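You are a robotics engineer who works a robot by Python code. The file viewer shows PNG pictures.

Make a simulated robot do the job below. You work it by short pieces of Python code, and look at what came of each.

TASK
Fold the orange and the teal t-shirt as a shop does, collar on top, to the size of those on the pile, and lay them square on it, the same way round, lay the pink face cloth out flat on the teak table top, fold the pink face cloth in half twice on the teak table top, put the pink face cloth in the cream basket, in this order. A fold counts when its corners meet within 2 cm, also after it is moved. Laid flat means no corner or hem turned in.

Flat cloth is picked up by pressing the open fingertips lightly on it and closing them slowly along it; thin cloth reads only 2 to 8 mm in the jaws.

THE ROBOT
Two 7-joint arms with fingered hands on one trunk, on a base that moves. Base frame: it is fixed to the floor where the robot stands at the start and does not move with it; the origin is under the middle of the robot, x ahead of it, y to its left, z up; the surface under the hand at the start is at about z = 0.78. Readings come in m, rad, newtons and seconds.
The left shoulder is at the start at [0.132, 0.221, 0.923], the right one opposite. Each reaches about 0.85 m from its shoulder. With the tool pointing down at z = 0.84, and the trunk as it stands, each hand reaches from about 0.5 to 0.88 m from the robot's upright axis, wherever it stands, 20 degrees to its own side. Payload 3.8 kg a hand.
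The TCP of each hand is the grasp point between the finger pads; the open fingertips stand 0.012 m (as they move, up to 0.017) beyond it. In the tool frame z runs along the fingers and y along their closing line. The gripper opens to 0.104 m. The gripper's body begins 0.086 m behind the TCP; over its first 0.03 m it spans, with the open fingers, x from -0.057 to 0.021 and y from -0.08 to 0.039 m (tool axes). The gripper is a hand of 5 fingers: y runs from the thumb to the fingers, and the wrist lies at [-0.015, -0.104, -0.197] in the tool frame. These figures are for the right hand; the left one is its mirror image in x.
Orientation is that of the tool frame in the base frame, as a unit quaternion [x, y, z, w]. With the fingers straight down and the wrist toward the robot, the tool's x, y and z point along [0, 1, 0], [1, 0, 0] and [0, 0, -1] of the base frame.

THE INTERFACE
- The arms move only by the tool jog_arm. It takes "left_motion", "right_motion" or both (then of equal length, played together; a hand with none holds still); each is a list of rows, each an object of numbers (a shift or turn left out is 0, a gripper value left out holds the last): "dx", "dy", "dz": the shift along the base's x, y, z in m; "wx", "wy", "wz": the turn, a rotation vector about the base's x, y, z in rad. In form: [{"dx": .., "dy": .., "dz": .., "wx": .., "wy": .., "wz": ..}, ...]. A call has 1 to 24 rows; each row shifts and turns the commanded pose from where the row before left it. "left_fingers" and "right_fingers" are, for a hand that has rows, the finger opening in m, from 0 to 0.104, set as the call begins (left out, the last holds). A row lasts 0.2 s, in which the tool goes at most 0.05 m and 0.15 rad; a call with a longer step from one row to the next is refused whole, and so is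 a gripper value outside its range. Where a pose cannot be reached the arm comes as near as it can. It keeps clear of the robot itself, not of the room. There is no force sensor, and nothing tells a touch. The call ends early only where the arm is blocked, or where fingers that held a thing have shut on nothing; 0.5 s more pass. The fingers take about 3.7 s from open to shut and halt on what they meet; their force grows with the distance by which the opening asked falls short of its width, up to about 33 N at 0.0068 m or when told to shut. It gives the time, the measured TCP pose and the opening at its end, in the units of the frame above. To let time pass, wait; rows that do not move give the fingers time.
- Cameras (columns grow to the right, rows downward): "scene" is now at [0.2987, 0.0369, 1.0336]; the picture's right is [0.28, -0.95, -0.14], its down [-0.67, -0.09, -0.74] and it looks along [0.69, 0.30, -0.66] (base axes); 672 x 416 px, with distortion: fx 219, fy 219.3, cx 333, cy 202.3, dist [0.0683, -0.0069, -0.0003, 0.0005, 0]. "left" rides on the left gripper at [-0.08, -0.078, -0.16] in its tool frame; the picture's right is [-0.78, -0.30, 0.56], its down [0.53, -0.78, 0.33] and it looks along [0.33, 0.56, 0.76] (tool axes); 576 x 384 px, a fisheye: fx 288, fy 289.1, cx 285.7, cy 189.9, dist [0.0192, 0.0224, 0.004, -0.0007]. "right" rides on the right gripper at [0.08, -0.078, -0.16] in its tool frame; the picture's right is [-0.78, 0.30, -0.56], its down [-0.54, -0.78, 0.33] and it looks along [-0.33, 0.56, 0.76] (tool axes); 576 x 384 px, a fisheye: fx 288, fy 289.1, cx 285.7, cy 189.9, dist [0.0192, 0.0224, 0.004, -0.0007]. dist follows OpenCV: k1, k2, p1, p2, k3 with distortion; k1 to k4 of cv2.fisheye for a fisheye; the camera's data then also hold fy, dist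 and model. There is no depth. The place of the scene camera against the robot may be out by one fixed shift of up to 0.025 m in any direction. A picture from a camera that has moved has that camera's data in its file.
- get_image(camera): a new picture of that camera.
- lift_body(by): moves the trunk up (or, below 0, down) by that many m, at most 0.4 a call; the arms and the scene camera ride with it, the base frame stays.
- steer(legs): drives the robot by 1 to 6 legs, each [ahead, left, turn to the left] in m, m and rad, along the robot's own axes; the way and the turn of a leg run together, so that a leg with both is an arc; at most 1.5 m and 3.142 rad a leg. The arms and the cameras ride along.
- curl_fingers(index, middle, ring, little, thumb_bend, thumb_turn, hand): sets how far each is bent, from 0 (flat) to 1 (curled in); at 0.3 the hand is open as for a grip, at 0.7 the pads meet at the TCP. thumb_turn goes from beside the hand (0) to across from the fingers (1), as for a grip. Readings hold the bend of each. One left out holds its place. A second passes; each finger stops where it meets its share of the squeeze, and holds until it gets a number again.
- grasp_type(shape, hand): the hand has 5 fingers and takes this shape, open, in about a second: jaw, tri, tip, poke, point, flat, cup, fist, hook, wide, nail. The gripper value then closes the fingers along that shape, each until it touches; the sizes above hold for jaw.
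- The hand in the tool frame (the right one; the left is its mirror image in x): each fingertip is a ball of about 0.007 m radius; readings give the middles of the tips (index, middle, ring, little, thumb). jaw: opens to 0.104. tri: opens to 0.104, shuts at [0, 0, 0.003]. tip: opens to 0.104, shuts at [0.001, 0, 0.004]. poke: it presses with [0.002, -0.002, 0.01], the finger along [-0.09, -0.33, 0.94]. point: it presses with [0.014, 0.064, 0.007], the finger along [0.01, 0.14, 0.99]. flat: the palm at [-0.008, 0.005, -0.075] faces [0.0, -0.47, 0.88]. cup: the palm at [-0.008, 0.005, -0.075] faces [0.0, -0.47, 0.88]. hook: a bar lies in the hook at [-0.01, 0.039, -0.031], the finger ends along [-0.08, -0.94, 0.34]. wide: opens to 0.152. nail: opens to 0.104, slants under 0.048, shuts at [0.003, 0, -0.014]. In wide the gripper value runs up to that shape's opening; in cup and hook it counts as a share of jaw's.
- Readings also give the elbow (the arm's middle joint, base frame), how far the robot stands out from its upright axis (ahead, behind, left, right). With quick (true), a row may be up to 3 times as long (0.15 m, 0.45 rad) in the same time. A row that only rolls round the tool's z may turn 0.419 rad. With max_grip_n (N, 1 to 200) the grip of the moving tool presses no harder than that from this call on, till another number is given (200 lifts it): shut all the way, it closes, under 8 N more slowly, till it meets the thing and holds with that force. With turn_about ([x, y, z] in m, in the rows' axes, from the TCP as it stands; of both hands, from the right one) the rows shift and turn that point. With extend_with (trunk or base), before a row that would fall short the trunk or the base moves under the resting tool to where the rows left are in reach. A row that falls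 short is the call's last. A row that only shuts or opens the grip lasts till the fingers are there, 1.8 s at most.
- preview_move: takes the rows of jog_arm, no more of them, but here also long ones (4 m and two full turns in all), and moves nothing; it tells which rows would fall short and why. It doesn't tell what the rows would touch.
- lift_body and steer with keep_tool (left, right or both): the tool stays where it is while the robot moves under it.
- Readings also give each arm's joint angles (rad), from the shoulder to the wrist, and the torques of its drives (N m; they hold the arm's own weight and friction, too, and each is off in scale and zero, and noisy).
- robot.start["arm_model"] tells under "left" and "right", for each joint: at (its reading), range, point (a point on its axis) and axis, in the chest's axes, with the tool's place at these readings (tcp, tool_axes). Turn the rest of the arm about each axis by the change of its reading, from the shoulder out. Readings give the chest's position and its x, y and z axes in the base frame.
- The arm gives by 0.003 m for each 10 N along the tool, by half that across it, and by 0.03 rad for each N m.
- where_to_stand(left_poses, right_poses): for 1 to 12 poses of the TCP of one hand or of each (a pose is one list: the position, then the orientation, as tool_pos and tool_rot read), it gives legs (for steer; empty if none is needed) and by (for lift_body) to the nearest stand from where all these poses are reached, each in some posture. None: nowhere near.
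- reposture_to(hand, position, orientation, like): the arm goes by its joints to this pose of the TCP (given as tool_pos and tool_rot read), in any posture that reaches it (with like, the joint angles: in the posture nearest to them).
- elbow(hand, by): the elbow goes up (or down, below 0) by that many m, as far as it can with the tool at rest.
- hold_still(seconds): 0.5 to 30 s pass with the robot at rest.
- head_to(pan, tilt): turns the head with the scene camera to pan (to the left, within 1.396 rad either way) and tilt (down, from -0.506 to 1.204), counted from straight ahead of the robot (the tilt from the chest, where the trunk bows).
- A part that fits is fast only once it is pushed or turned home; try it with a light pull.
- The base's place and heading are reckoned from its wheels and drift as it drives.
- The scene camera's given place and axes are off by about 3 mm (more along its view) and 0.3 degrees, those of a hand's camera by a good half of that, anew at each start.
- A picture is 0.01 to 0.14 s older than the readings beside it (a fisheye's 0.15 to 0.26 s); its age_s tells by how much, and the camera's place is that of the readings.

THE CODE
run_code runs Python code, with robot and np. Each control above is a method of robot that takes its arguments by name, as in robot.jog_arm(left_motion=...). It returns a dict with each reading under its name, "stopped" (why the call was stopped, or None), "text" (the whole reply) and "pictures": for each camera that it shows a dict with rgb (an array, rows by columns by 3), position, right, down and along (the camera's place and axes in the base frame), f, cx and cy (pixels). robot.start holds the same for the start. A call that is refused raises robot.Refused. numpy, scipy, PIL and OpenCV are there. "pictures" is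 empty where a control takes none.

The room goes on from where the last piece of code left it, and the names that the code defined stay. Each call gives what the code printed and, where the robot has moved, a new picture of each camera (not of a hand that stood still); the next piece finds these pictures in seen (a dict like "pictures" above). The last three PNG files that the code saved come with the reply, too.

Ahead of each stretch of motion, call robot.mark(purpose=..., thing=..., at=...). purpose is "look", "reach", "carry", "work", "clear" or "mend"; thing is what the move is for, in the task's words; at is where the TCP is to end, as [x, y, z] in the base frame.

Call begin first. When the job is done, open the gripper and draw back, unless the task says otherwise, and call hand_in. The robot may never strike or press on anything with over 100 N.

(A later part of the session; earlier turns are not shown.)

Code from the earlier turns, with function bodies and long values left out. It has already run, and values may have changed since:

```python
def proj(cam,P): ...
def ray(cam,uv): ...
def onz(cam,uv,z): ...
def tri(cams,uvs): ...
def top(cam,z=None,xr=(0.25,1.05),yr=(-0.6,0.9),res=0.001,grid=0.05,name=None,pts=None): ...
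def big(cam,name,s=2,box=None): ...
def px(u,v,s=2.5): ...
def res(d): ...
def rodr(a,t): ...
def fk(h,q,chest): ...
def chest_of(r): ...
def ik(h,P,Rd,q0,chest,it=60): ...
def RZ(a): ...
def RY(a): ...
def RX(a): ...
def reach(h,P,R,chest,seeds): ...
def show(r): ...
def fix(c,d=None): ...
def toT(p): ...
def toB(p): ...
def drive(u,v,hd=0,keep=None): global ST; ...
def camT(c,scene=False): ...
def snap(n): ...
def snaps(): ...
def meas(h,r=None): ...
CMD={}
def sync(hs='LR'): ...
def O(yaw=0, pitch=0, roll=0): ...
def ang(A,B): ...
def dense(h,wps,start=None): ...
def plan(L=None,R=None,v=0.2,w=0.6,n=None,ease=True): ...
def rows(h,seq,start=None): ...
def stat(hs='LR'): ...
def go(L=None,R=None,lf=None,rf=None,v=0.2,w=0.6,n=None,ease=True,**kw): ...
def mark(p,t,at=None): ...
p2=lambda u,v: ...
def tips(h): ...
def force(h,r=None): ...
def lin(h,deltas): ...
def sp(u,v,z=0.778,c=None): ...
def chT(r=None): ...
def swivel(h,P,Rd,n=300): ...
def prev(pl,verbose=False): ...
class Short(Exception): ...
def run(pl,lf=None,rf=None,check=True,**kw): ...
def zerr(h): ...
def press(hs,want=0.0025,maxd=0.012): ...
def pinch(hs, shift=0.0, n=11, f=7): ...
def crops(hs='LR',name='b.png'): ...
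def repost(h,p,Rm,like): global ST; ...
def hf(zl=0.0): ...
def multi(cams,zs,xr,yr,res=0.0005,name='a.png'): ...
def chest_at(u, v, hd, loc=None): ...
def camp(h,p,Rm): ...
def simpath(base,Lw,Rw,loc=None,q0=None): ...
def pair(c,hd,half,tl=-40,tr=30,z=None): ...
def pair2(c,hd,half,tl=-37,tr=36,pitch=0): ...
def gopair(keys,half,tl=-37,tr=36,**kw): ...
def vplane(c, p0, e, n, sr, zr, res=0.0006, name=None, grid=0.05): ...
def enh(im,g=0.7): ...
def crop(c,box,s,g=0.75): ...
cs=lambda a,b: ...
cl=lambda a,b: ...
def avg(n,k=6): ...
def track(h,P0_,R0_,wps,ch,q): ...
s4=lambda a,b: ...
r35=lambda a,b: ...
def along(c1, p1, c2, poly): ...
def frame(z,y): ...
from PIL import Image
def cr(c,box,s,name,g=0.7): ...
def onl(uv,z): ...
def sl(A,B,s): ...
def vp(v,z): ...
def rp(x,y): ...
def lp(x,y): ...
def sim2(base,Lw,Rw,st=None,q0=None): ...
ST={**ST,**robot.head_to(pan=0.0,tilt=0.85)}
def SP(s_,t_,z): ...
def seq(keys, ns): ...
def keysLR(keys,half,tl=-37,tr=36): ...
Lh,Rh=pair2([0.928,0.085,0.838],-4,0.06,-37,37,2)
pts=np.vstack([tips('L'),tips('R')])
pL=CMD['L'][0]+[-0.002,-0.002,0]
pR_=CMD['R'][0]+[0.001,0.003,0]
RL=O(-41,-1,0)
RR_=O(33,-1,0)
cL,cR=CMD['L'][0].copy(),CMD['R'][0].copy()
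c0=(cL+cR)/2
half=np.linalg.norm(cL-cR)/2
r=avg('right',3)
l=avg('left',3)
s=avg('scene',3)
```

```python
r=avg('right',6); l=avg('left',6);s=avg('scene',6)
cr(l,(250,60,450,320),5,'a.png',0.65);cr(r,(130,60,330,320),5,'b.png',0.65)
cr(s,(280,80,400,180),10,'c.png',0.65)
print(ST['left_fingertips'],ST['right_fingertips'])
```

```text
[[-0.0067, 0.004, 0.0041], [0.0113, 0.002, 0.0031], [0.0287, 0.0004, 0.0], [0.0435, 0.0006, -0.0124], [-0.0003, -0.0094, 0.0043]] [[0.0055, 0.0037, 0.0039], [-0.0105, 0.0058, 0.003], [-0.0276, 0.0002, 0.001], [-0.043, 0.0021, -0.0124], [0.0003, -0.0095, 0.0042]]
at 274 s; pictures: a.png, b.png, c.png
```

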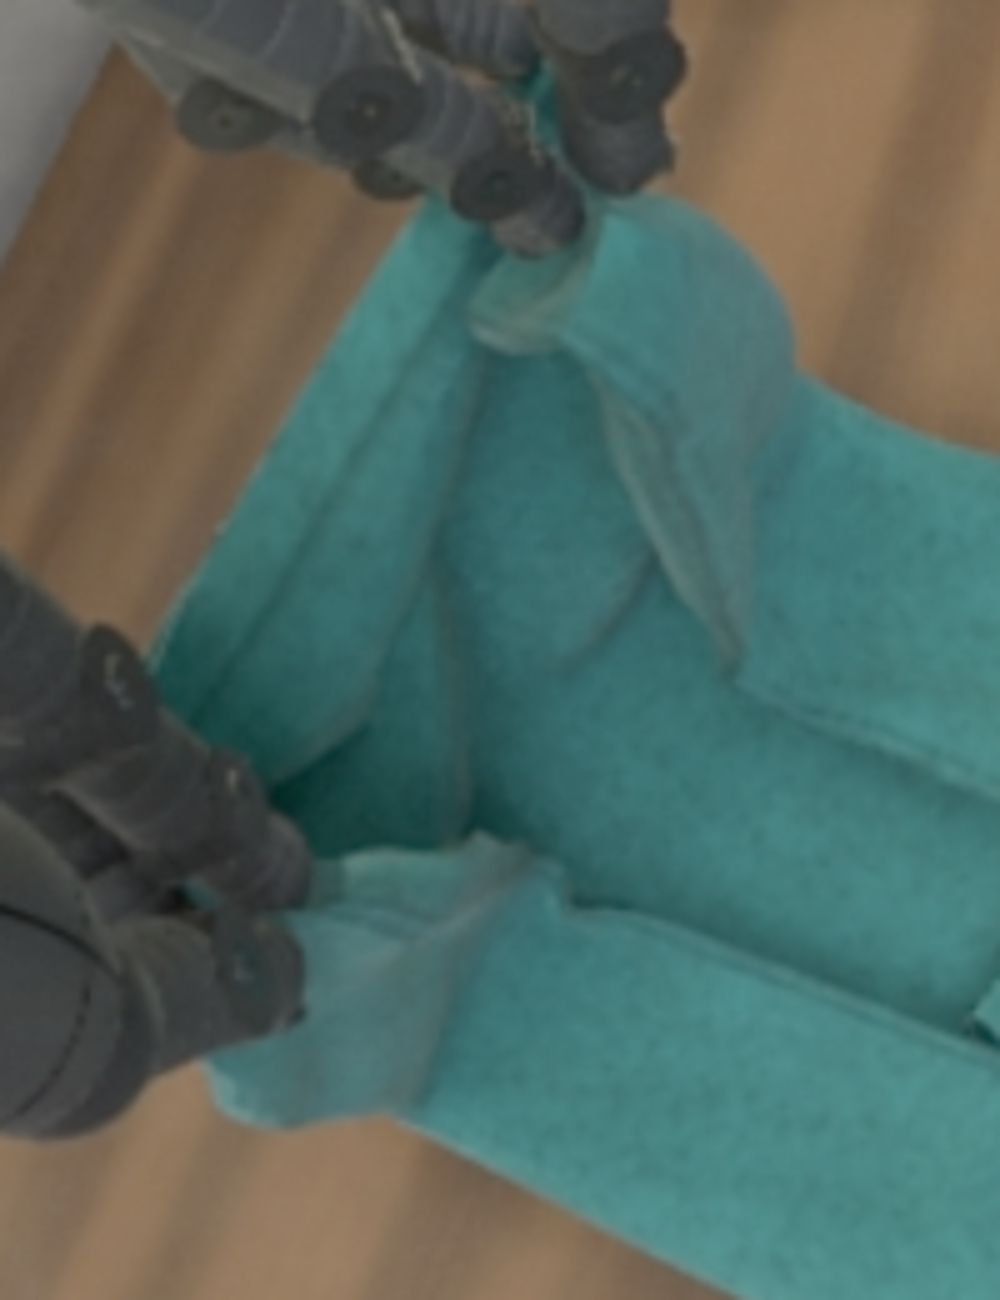

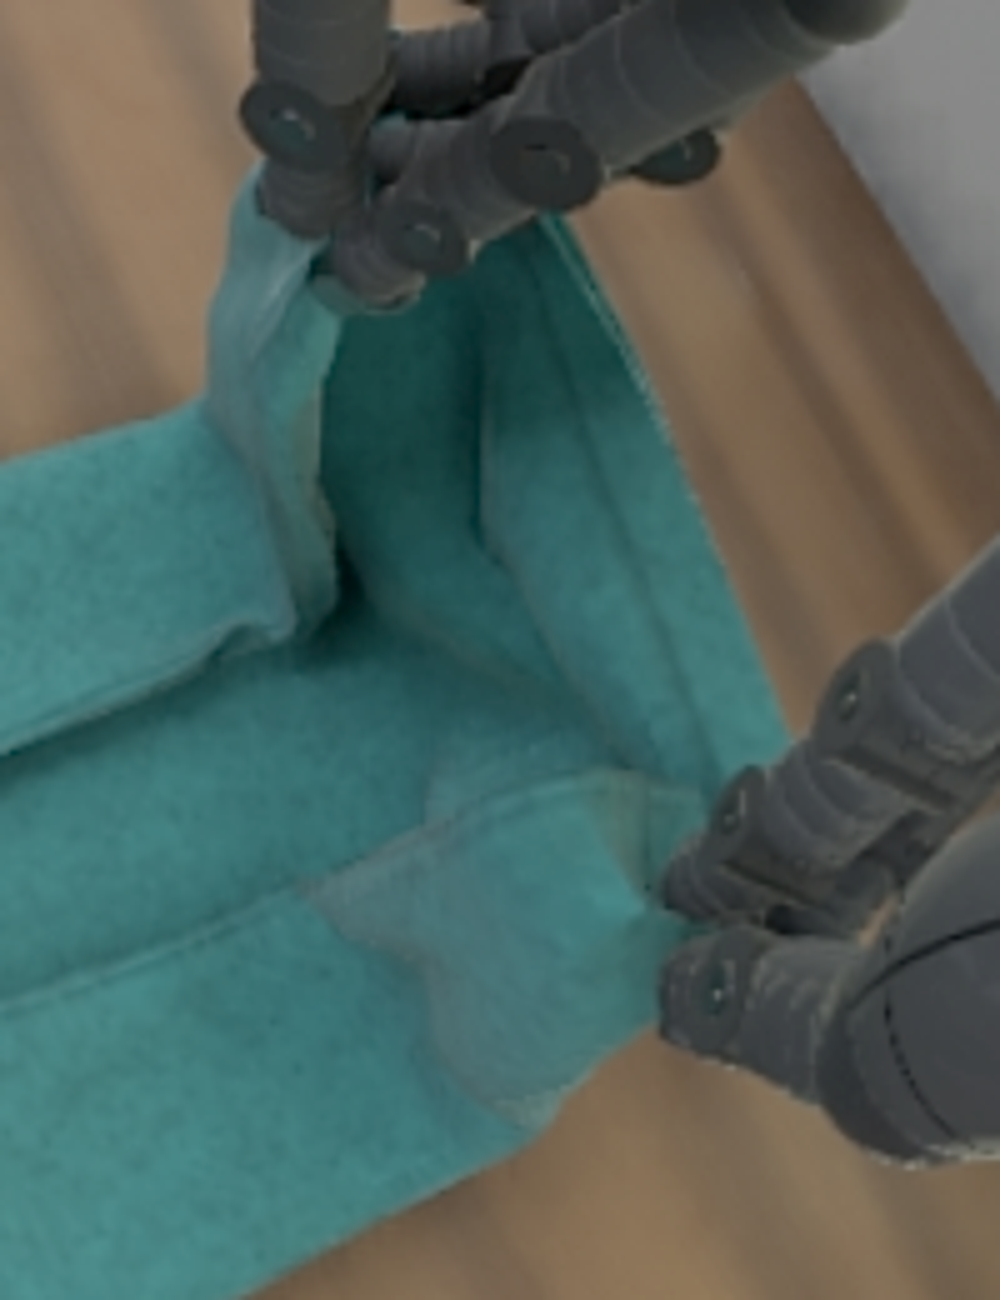

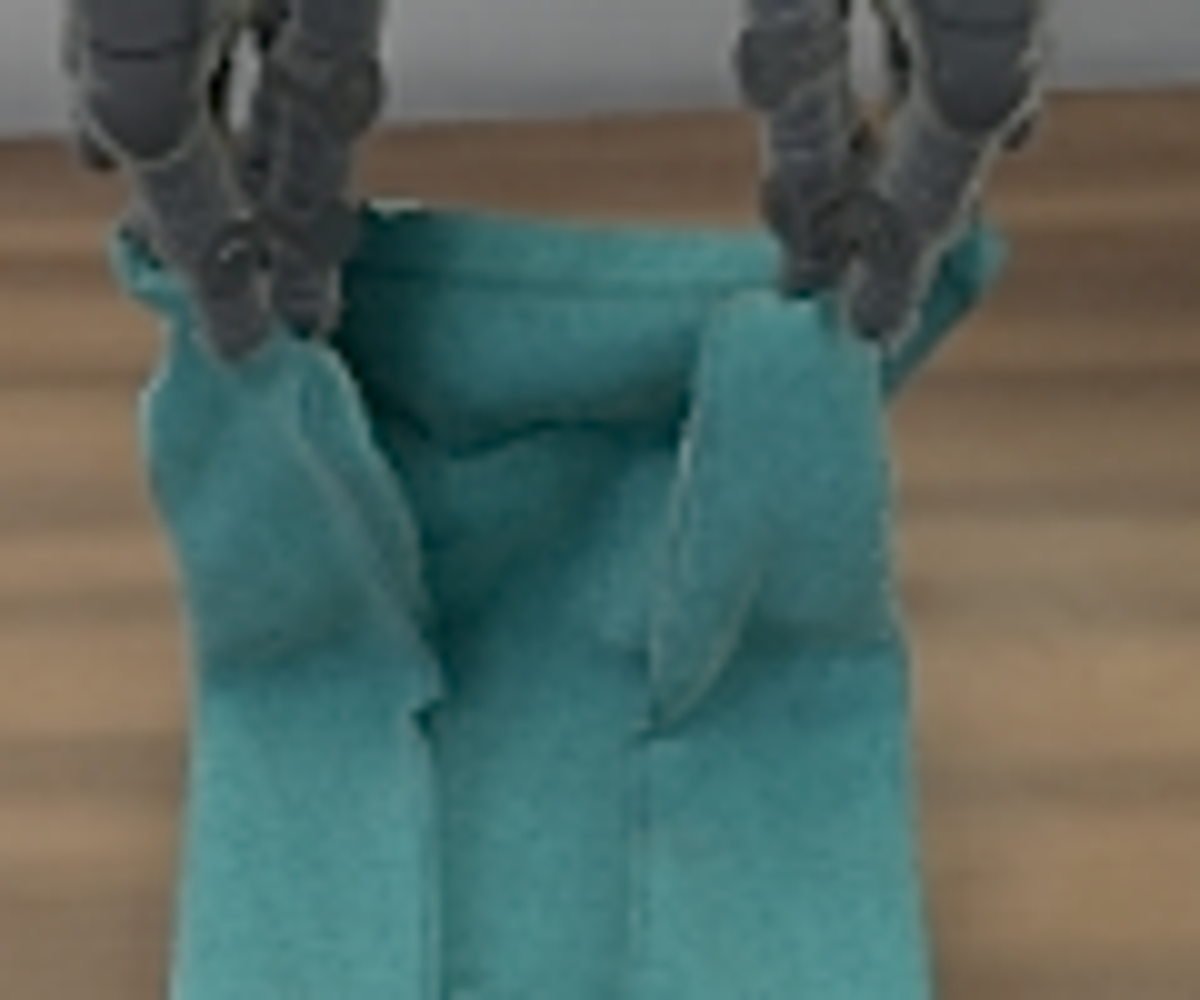

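```python
sp=lambda x,y:(280+x/10,80+y/10); lp=lambda x,y:(250+x/5,60+y/5); rp=lambda x,y:(130+x/5,60+y/5)
def along_hits(c1,uv1,c2,line):
    # point on ray c1/uv1 whose projection in c2 lies on the 2D line through two pixels
    d=ray(c1,uv1)[0];ts=np.linspace(0.15,0.9,1500);P=c1['position']+ts[:,None]*d;q=proj(c2,P)
    a,b=np.array(line[0]),np.array(line[1]);n=np.array([-(b-a)[1],(b-a)[0]]);n/=np.linalg.norm(n)
    e=np.abs((q-a)@n);i=e.argmin();return P[i].round(3),q[i].round(1),e[i].round(2)
for x,y in [(420,207),(580,228),(760,236)]:
    print(along_hits(s,sp(x,y),l,[lp(430,195),lp(150,650)]),along_hits(s,sp(x,y),r,[rp(555,220),rp(785,740)]))
for uv in [(115,240),(1000,240)]:
    d=ray(s,sp(*uv))[0]
    for u in (0.82,0.84,0.86): print(uv,(s['position']+d*(u-s['position'][0])/d[0]).round(3))
print(tips('L').round(3),tips('R').round(3))
```

```text
(array([0.836, 0.123, 0.908]), array([278.9, 191.8]), np.float64(0.01)) (array([0.822, 0.123, 0.918]), array([247.3, 118.2]), np.float64(0.04))
(array([0.833, 0.089, 0.903]), array([301.7, 154.8]), np.float64(0.02)) (array([0.823, 0.09 , 0.911]), array([265.7, 160.1]), np.float64(0.09))
(array([0.824, 0.051, 0.906]), array([327. , 113.5]), np.float64(0.02)) (array([0.819, 0.052, 0.91 ]), array([286.6, 206.8]), np.float64(0.11))
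(115, 240) [0.82  0.186 0.914]
(115, 240) [0.84  0.189 0.9  ]
(115, 240) [0.86  0.192 0.885]
(1000, 240) [0.82  0.    0.905]
(1000, 240) [ 0.84  -0.006  0.891]
(1000, 240) [ 0.86  -0.012  0.876]
[[0.802 0.147 0.911]
 [0.813 0.162 0.912]
 [0.823 0.176 0.914]
 [0.834 0.187 0.926]
 [0.797 0.16  0.911]] [[ 0.795  0.039  0.911]
 [ 0.806  0.027  0.912]
 [ 0.811  0.01   0.913]
 [ 0.821 -0.002  0.926]
 [ 0.787  0.028  0.912]]
at 274 s; pictures: none, as the robot has not moved
```

```python
mark('work','teal t-shirt',[0.57,0.17,0.82])
drive(0.075,0.1385,-3.4);sync();stat()
s=avg('scene',4)
top(s,z=0.785,xr=(0.44,0.9),yr=(-0.06,0.3),res=0.0006,grid=0.02,name='/tmp/b.png');
Lw,Rw=keysLR([([0.60,0.108,0.865],-4,4),([0.565,0.111,0.822],-4,10),([0.51,0.114,0.815],-4,0)],0.061,-37,37)
sim2((0.075,0.1385,-3.4),Lw,Rw);
```

```text
base [0.072 0.144 0.   ] -3.41 None
L [0.6522 0.1657 0.9143] err mm [0. 0. 0.] deg 0.0 gap 0.0 elb [0.4  0.51 1.14] q [ 1.93  0.7  -1.77  1.68  1.5  -0.89  0.4 ] tq [14.47, -0.66, 8.17, -1.08, -0.14, 0.58, -0.04]
R [0.6436 0.0445 0.9145] err mm [0. 0. 0.] deg 0.0 gap 0.0 elb [ 0.35 -0.25  1.03] q [ 1.36  0.63 -1.05  1.69  1.13 -1.29  0.3 ] tq [21.41, 0.11, 7.93, 1.53, -0.07, 0.86, 0.04]
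L 0 e0.000 m0.52(j4) elb [0.38 0.54 1.13] wr [0.52 0.25 1.06] q [ 1.88  0.84 -1.87  1.99  1.08 -0.79  0.72]
L 1 e0.000 m0.36(j4) elb [0.37 0.55 1.1 ] wr [0.47 0.25 1.  ] q [ 1.75  0.91 -1.9   2.16  0.65 -0.8   0.97]
L 2 e0.000 m0.27(j4) elb [0.36 0.56 1.1 ] wr [0.45 0.25 1.01] q [ 1.78  0.94 -1.92  2.24  0.85 -0.85  0.94]
R 0 e0.000 m0.52(j4) elb [ 0.31 -0.29  1.  ] wr [ 0.5  -0.02  1.06] q [ 1.2   0.77 -1.11  1.99  0.88 -1.16  0.48]
R 1 e0.000 m0.36(j4) elb [ 0.28 -0.3   0.98] wr [ 0.45 -0.02  1.  ] q [ 1.06  0.85 -1.17  2.15  0.6  -1.07  0.62]
R 2 e0.000 m0.27(j4) elb [ 0.28 -0.31  0.98] wr [ 0.43 -0.02  1.01] q [ 1.05  0.89 -1.17  2.24  0.75 -1.17  0.65]
at 276 s; pictures: scene, right, left, b.png
```

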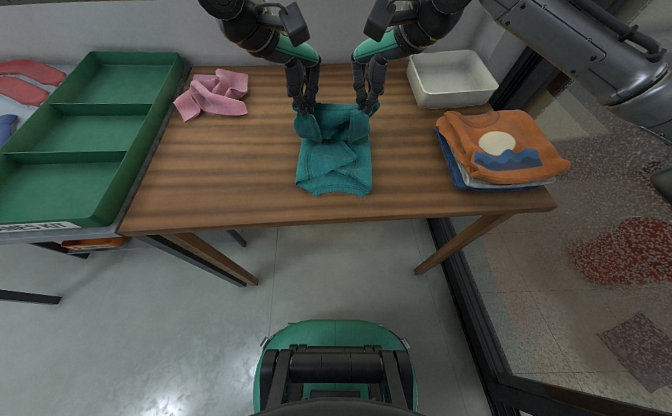

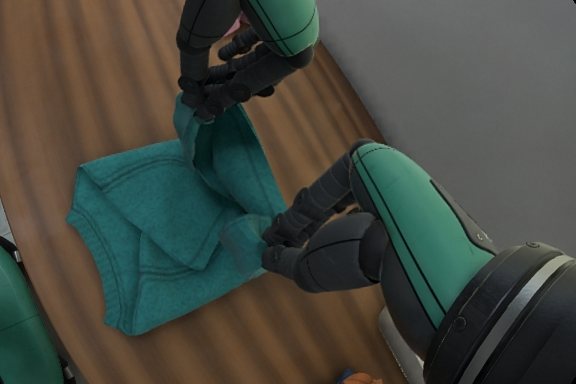

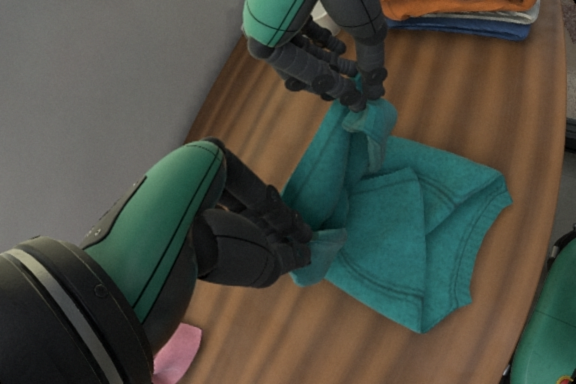

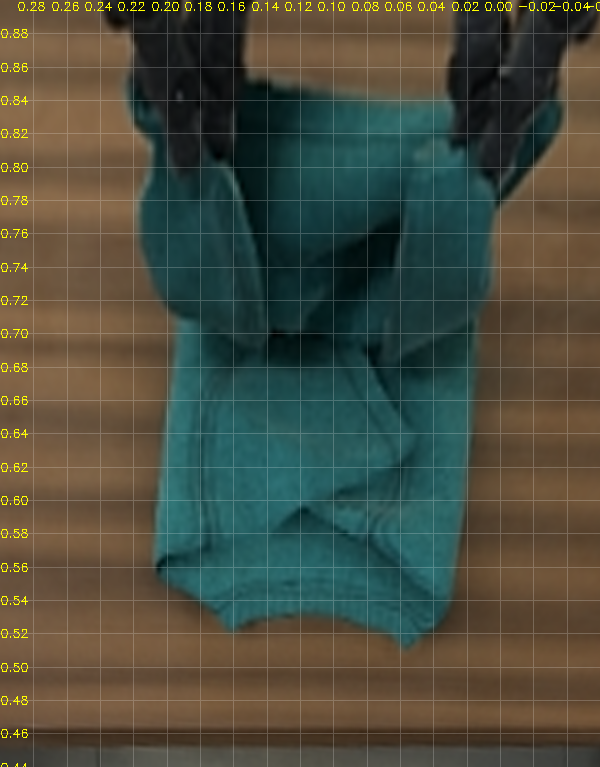

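```python
gopair([([0.605,0.108,0.868],-4,4),([0.578,0.110,0.824],-4,10)],0.061,tl=-37,tr=37,v=0.1)
r=avg('right',4); l=avg('left',4); s=avg('scene',4)
Image.fromarray(np.hstack([top(c,z=0.79,xr=(0.46,0.82),yr=(-0.02,0.24),res=0.0006,grid=0.02) for c in (s,l,r)])).save('/tmp/a.png')
cr(l,(200,0,576,384),3,'b.png',0.7)
```

```text
L [0.5816 0.1705 0.8249] err mm [-0.7 -0.4  0.9] deg 0.3 gap 0.0 elb [0.37 0.55 1.1 ] q [ 1.76  0.87 -1.89  2.1   0.7  -0.78  0.94] tq [12.27, -0.36, 7.44, 0.59, -0.45, 0.32, -0.04]
R [0.5727 0.0489 0.8246] err mm [-1.1 -0.3  0.6] deg 0.2 gap 0.0 elb [ 0.28 -0.29  0.98] q [ 1.06  0.84 -1.14  2.1   0.64 -1.05  0.57] tq [16.77, 0.76, 7.06, 2.02, -0.38, 0.85, 0.03]
at 278 s; pictures: scene, right, left, a.png, b.png
```

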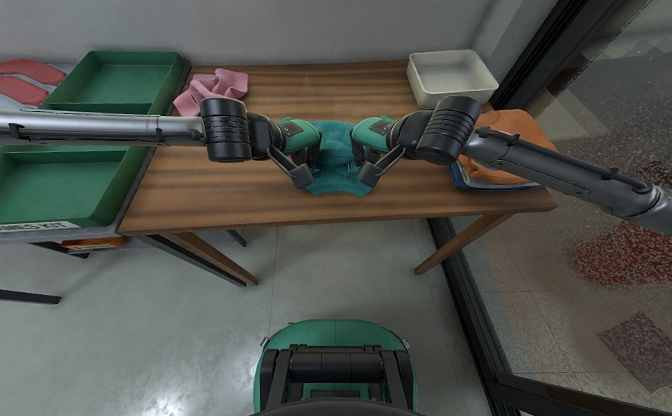

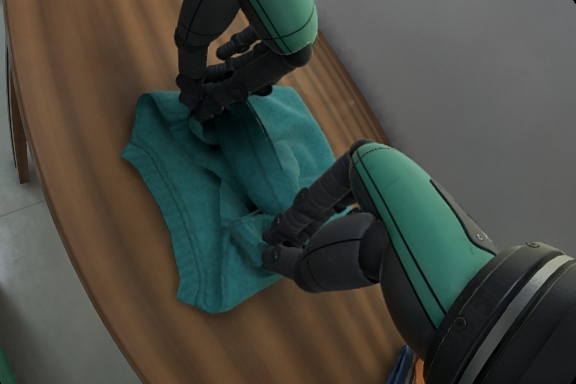

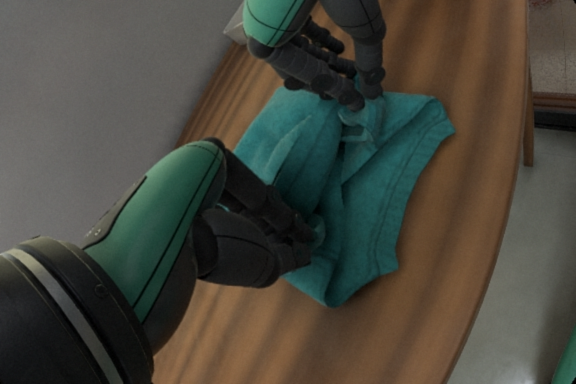

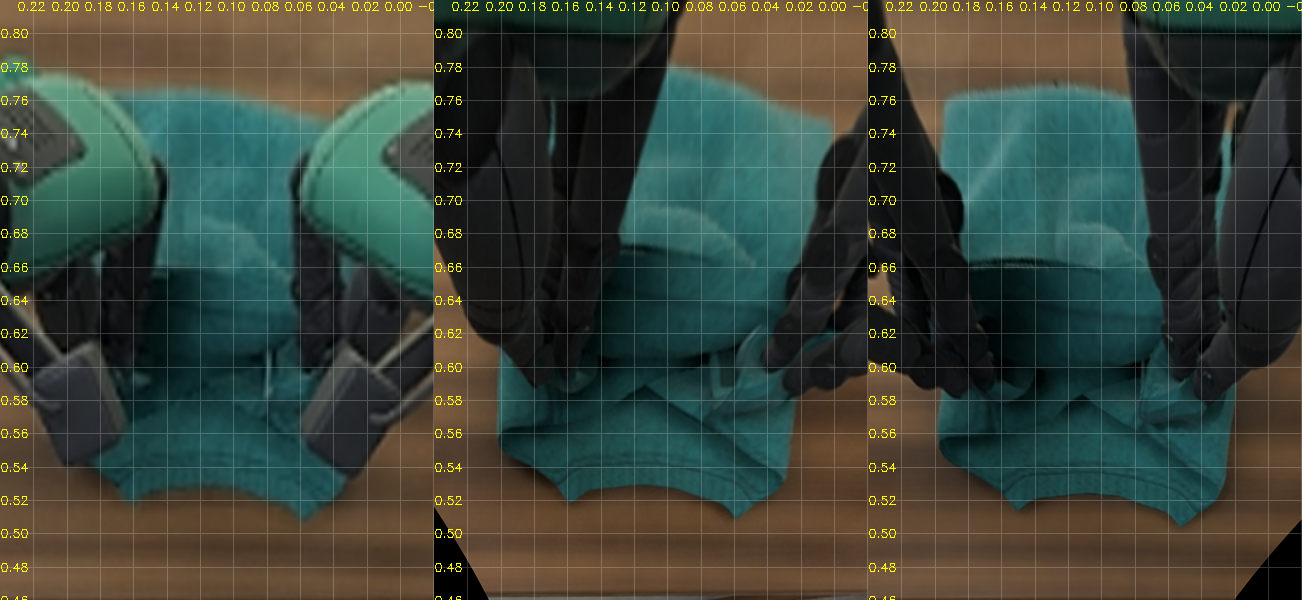

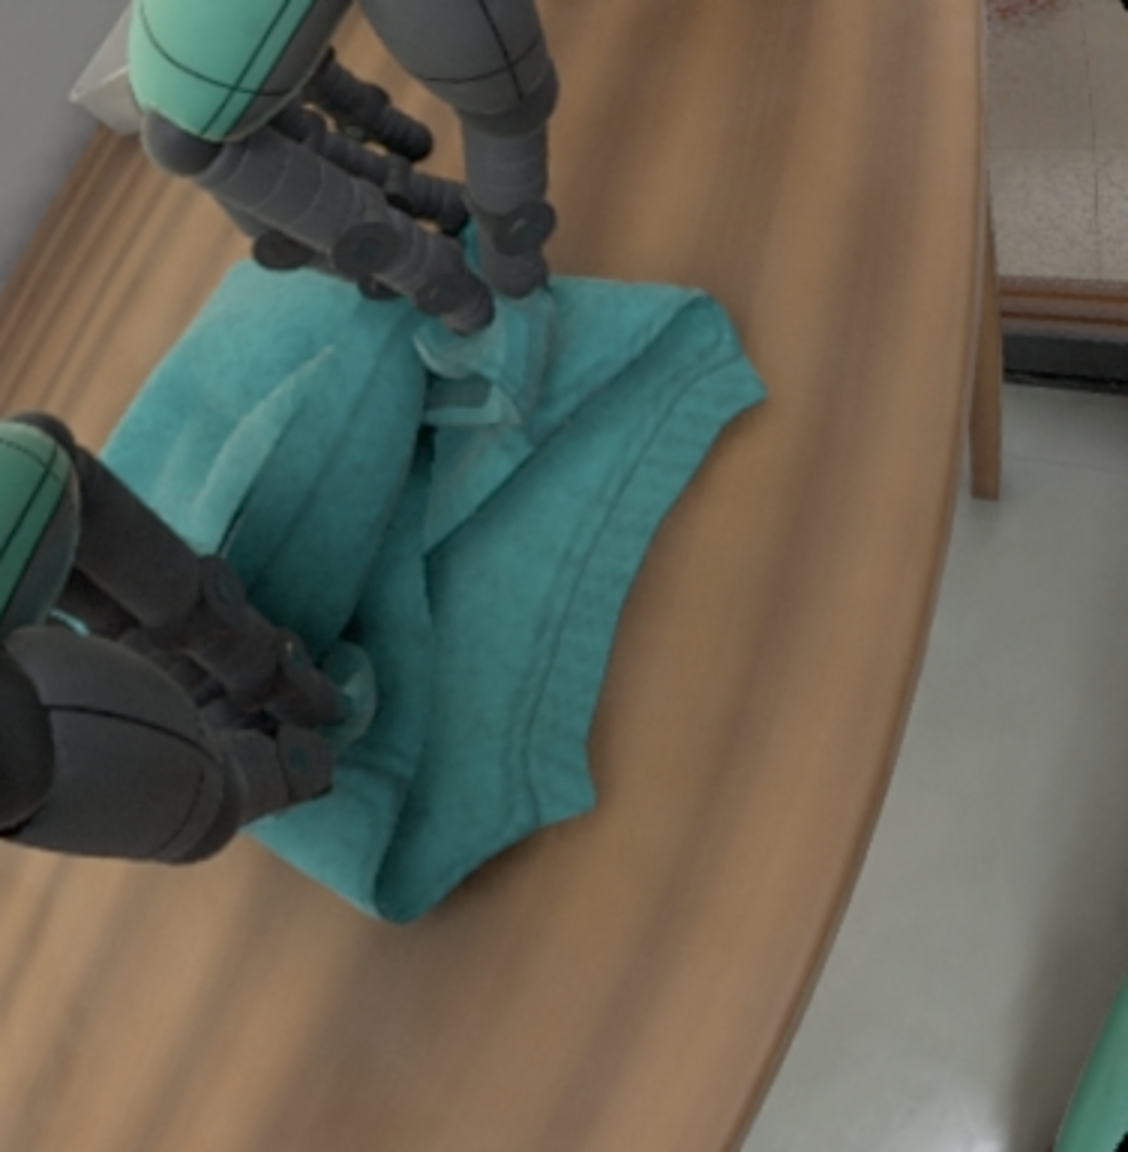

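```python
mark('clear','teal t-shirt',[0.51,0.175,0.87])
ks=[([0.562,0.111,0.822],-4,14),([0.556,0.111,0.820],-4,14),([0.515,0.114,0.808],-4,2),([0.515,0.114,0.865],-4,0)]
Lw,Rw=keysLR(ks,0.061,-37,37)
pl=seq({'L':Lw,'R':Rw},[3,3,5,3])
run({h:pl[h][:3] for h in pl})
run({h:pl[h][3:] for h in pl},lf=0.03,rf=0.03)
r=avg('right',4); l=avg('left',4); s=avg('scene',4)
Image.fromarray(np.hstack([top(c,z=0.795,xr=(0.46,0.82),yr=(-0.02,0.24),res=0.0006,grid=0.02) for c in (s,l,r)])).save('/tmp/a.png')
cr(l,(200,0,576,384),3,'b.png',0.7)
```

```text
L [0.5651 0.1717 0.8225] err mm [-1.1 -0.2  0.5] deg 0.1 gap 0.0 elb [0.36 0.56 1.09] q [ 1.7   0.91 -1.88  2.18  0.51 -0.83  1.04] tq [10.85, -0.29, 6.93, 0.84, -0.54, 0.38, -0.03]
R [0.5567 0.0502 0.8227] err mm [-1.1  0.   0.7] deg 0.2 gap 0.0 elb [ 0.27 -0.3   0.98] q [ 1.02  0.88 -1.18  2.19  0.5  -1.03  0.65] tq [14.27, 0.78, 6.8, 2.16, -0.48, 0.9, 0.01]
L [0.5183 0.175  0.8656] err mm [-0.9  0.2  0.6] deg 0.1 gap 0.031 elb [0.36 0.57 1.12] q [ 1.87  0.94 -1.84  2.26  1.03 -0.91  0.86] tq [11.01, -0.84, 7.06, -0.14, -0.45, 0.47, -0.03]
R [0.5092 0.0526 0.8655] err mm [-1.5 -0.5  0.5] deg 0.3 gap 0.0288 elb [ 0.28 -0.3   1.  ] q [ 1.13  0.89 -1.08  2.26  0.89 -1.26  0.62] tq [14.76, 0.64, 6.41, 1.64, -0.49, 1.01, 0.02]
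at 282 s; pictures: scene, right, left, a.png, b.png
```

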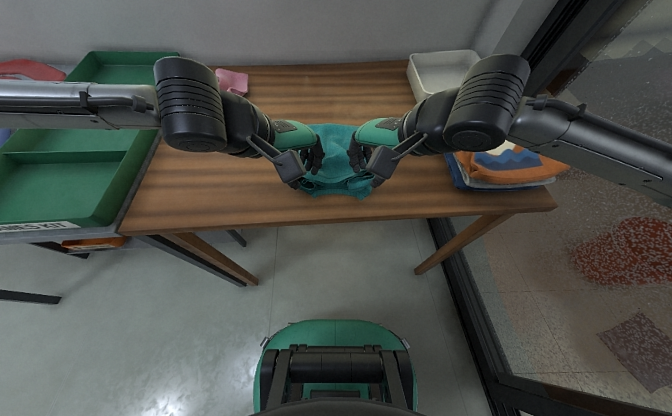

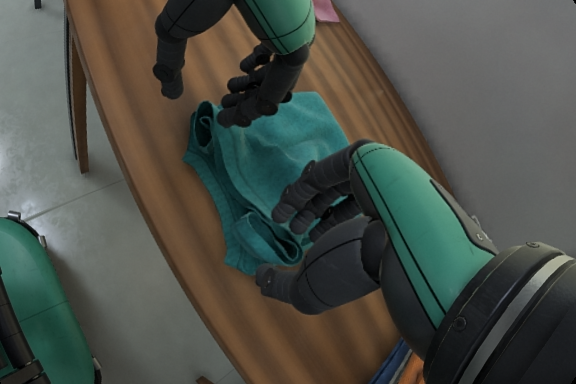

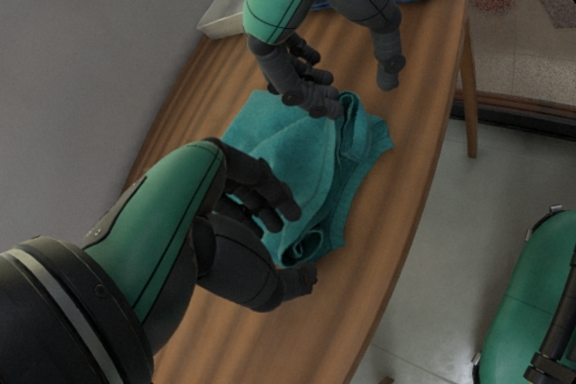

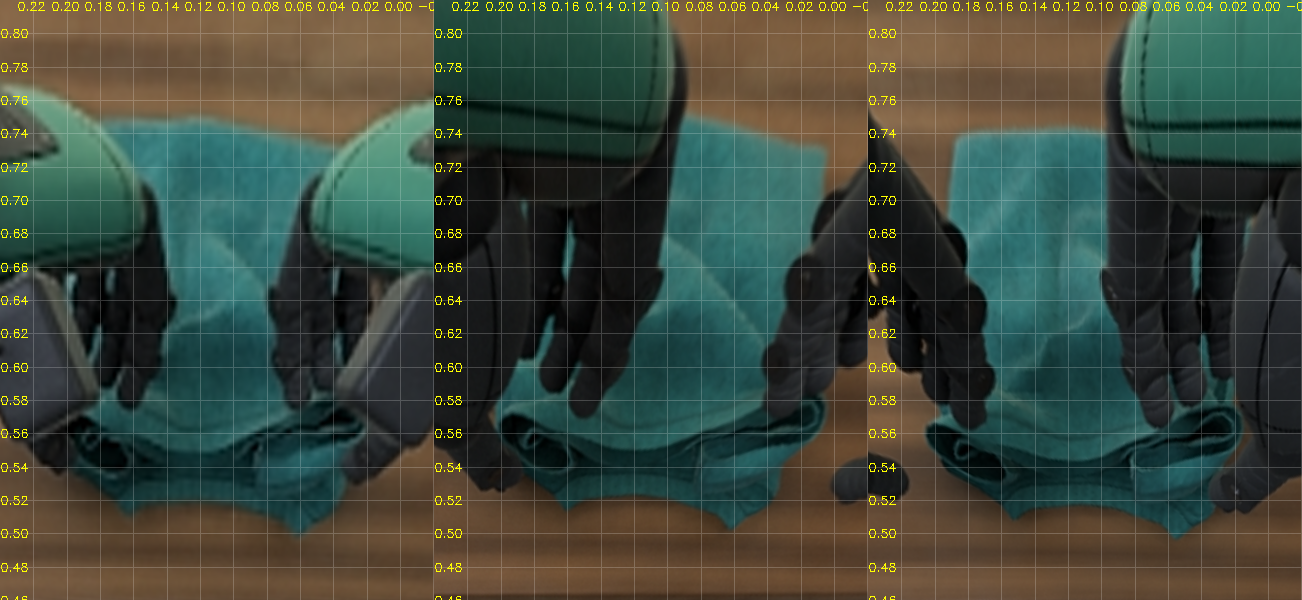

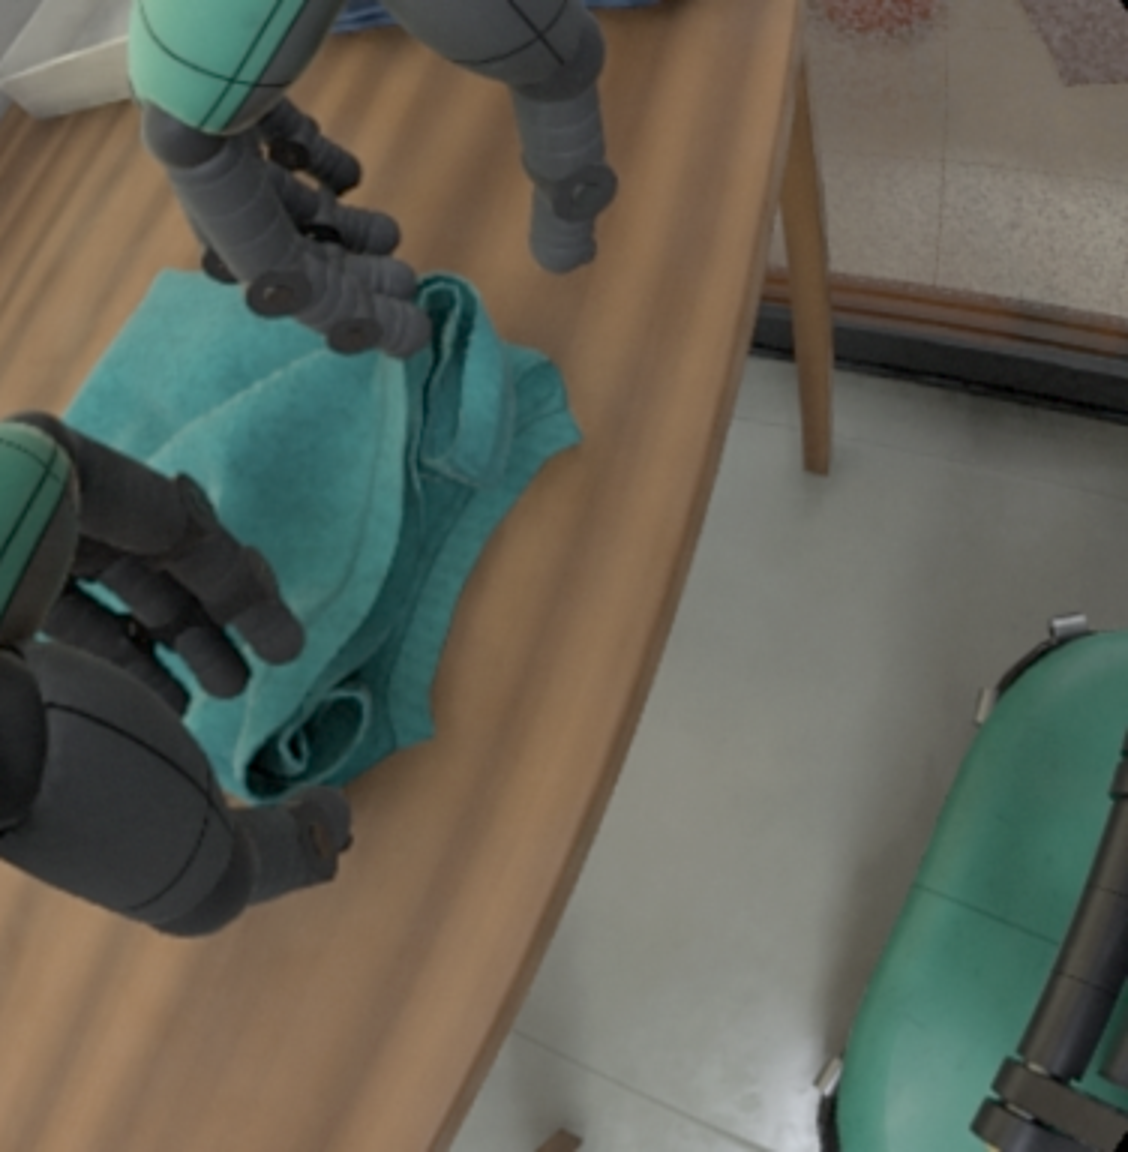

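```python
mark('reach','teal t-shirt',[0.727,0.15,0.797])
gopair([([0.62,0.105,0.885],-4,0),([0.722,0.098,0.855],-4,0)],0.055,tl=-42,tr=38,lf=0.04,rf=0.04,v=0.18)
r=avg('right',4); l=avg('left',4); s=avg('scene',4)
pts=np.vstack([tips('L'),tips('R')])
Image.fromarray(np.vstack([np.hstack([top(c,z=z,xr=(0.62,0.79),yr=(-0.02,0.22),res=0.0004,grid=0.02,pts=pts) for c in (l,r)]) for z in (0.79,0.80)])).save('/tmp/a.png')
top(s,z=0.795,xr=(0.46,0.82),yr=(-0.04,0.26),res=0.0004,grid=0.02,name='/tmp/b.png');
```

```text
L [0.7245 0.1528 0.8557] err mm [-1.3 -0.1  0.7] deg 0.2 gap 0.0391 elb [0.42 0.46 1.11] q [ 1.77  0.51 -1.75  1.3   1.59 -0.76  0.05] tq [16.12, -0.46, 7.91, -0.74, 0.03, 0.68, -0.03]
R [0.7172 0.0427 0.8558] err mm [-1.  -0.4  0.8] deg 0.2 gap 0.0374 elb [ 0.37 -0.21  1.01] q [ 1.34  0.48 -1.08  1.34  1.08 -1.1   0.09] tq [22.88, 0.2, 6.54, 2.57, -0.09, 1.19, 0.13]
at 284 s; pictures: scene, right, left, a.png, b.png
```

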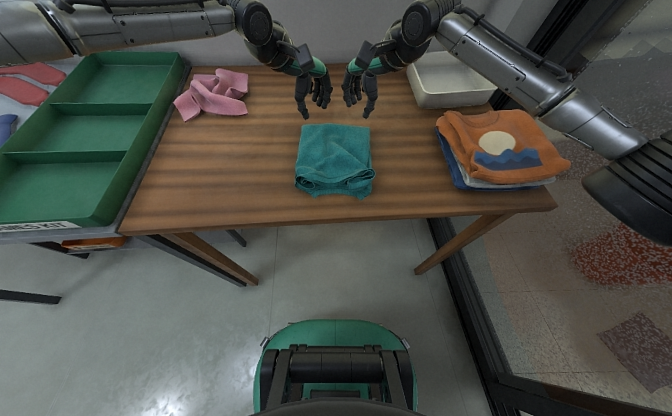

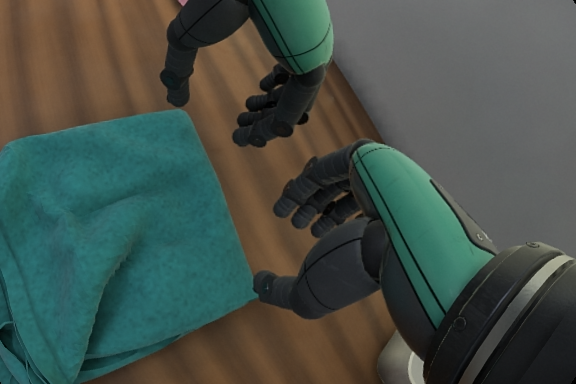

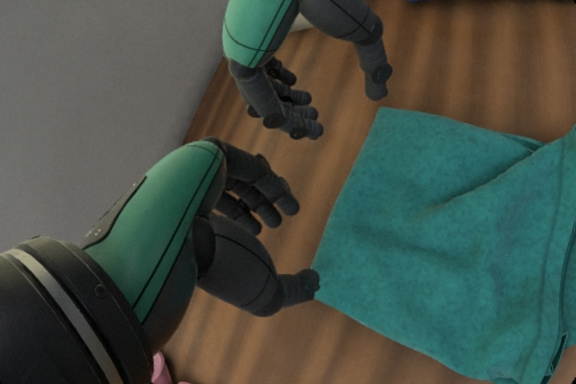

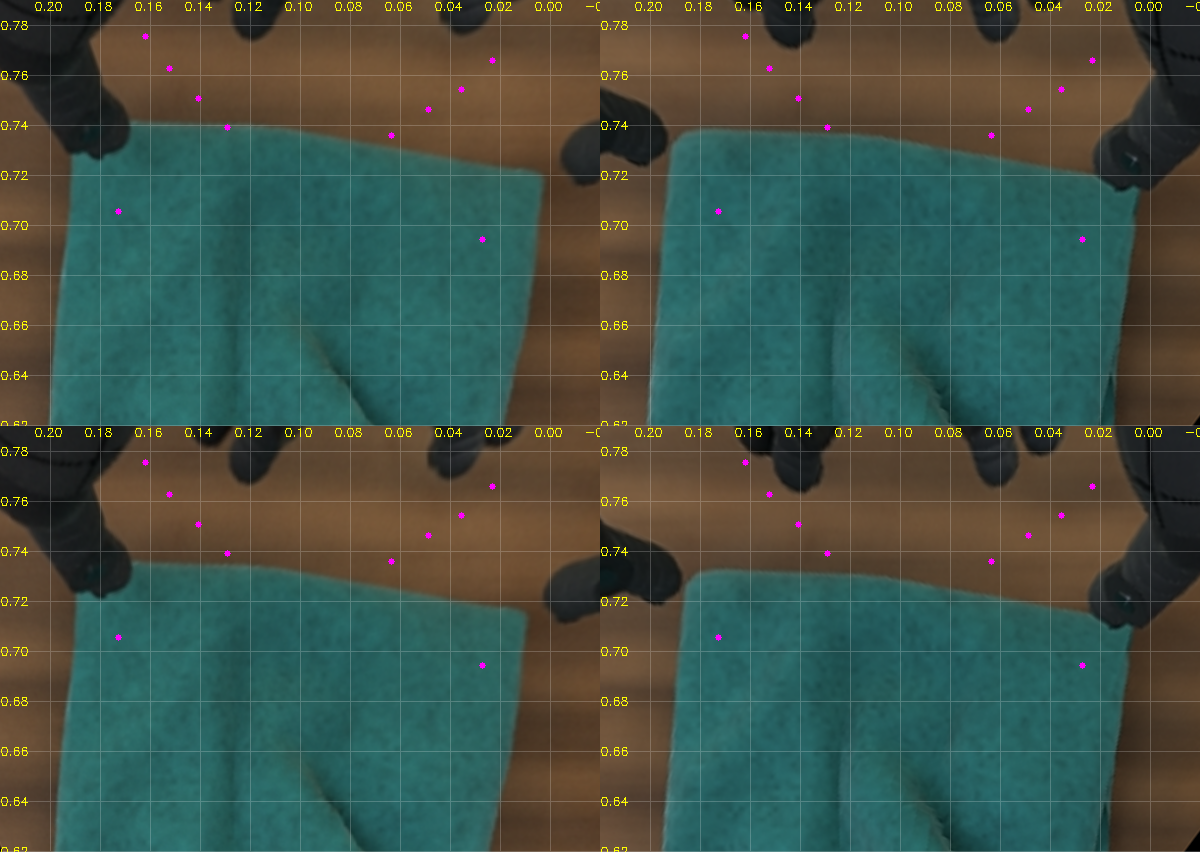

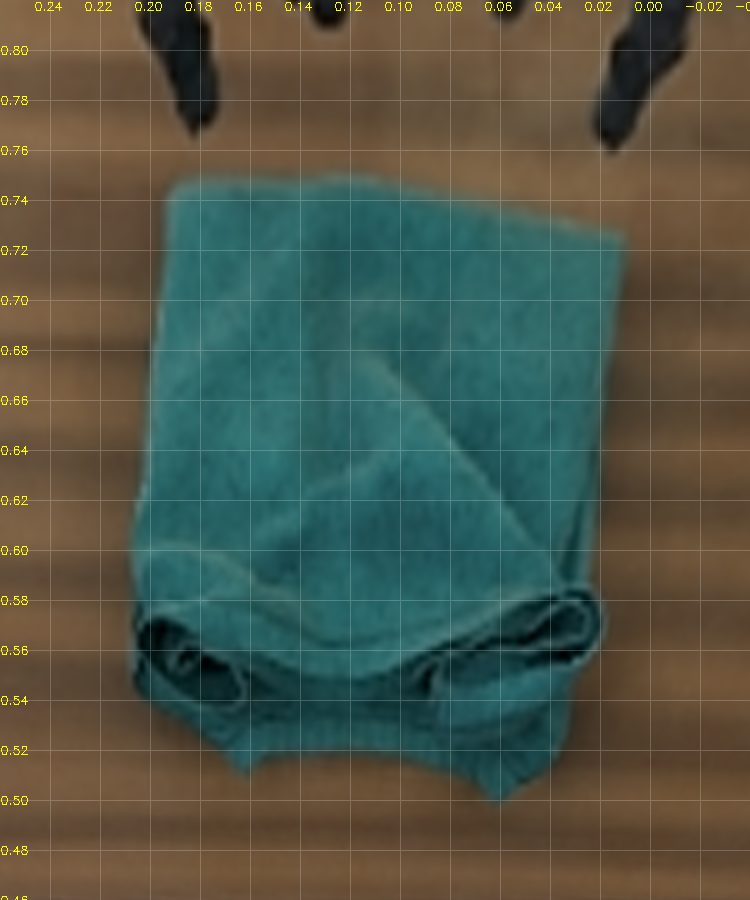

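```python
RL,RR_=CMD['L'][1],CMD['R'][1]
pL=np.array([0.725,0.1495]);pR_=np.array([0.7115,0.0455])
go([(np.r_[pL,0.82],RL),(np.r_[pL,0.7945],RL)],[(np.r_[pR_,0.82],RR_),(np.r_[pR_,0.7945],RR_)],lf=0.045,rf=0.045,v=0.07)
press('LR',want=0.0025,maxd=0.005)
pinch('LR',shift=-0.003,n=12,f=9)
r=avg('right',3); l=avg('left',3)
cr(l,(200,40,500,384),3,'a.png',0.7);cr(r,(76,40,376,384),3,'b.png',0.7)
```

```text
L [0.7241 0.1495 0.7978] err mm [-0.9  0.   3.3] deg 0.4 gap 0.0446 elb [0.43 0.45 1.08] q [ 1.66  0.48 -1.76  1.23  1.54 -0.68  0.05] tq [13.67, 0.56, 4.92, -0.1, -0.18, 0.27, -0.01]
R [0.7106 0.0456 0.7969] err mm [-0.9  0.1  2.4] deg 0.2 gap 0.0436 elb [ 0.36 -0.21  0.98] q [ 1.24  0.46 -1.11  1.31  1.03 -1.    0.08] tq [20.71, -0.23, 5.31, 2.01, 0.0, 0.5, 0.05]
L [0.7241 0.1495 0.7978] err mm [-0.9  0.   3.3] deg 0.4 gap 0.0446 elb [0.43 0.45 1.08] q [ 1.66  0.48 -1.76  1.23  1.54 -0.68  0.05] tq [13.67, 0.56, 4.92, -0.1, -0.18, 0.27, -0.01]
R [0.7106 0.0456 0.7969] err mm [-0.9  0.1  2.4] deg 0.2 gap 0.0436 elb [ 0.36 -0.21  0.98] q [ 1.24  0.46 -1.11  1.31  1.03 -1.    0.08] tq [20.71, -0.23, 5.31, 2.01, 0.0, 0.5, 0.05]
L [0.7223 0.1498 0.7983] err mm [-0.6 -1.8  3.8] deg 0.3 gap 0.0 elb [0.43 0.45 1.08] q [ 1.67  0.48 -1.78  1.25  1.54 -0.66  0.05] tq [13.69, 1.88, 4.55, -0.82, -0.29, -0.27, -0.14]
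R [0.7079 0.0458 0.7978] err mm [-1.1  2.   3.3] deg 0.3 gap 0.0 elb [ 0.36 -0.21  0.99] q [ 1.23  0.48 -1.11  1.33  1.02 -0.99  0.09] tq [18.99, 1.76, 5.4, 1.71, -0.39, -0.37, -0.1]
L [[-0.0083, 0.0029, 0.0047], [0.0115, 0.0014, 0.0046], [0.027, 0.0, -0.0002], [0.0424, 0.0024, -0.0118], [-0.0008, -0.0153, 0.0033]]
R [[0.0051, 0.0026, 0.0044], [-0.01, 0.0034, 0.0043], [-0.027, 0.0004, 0.0], [-0.0432, 0.0016, -0.0116], [-0.0008, -0.0147, 0.0035]]
at 291 s; pictures: scene, right, left, a.png, b.png
```

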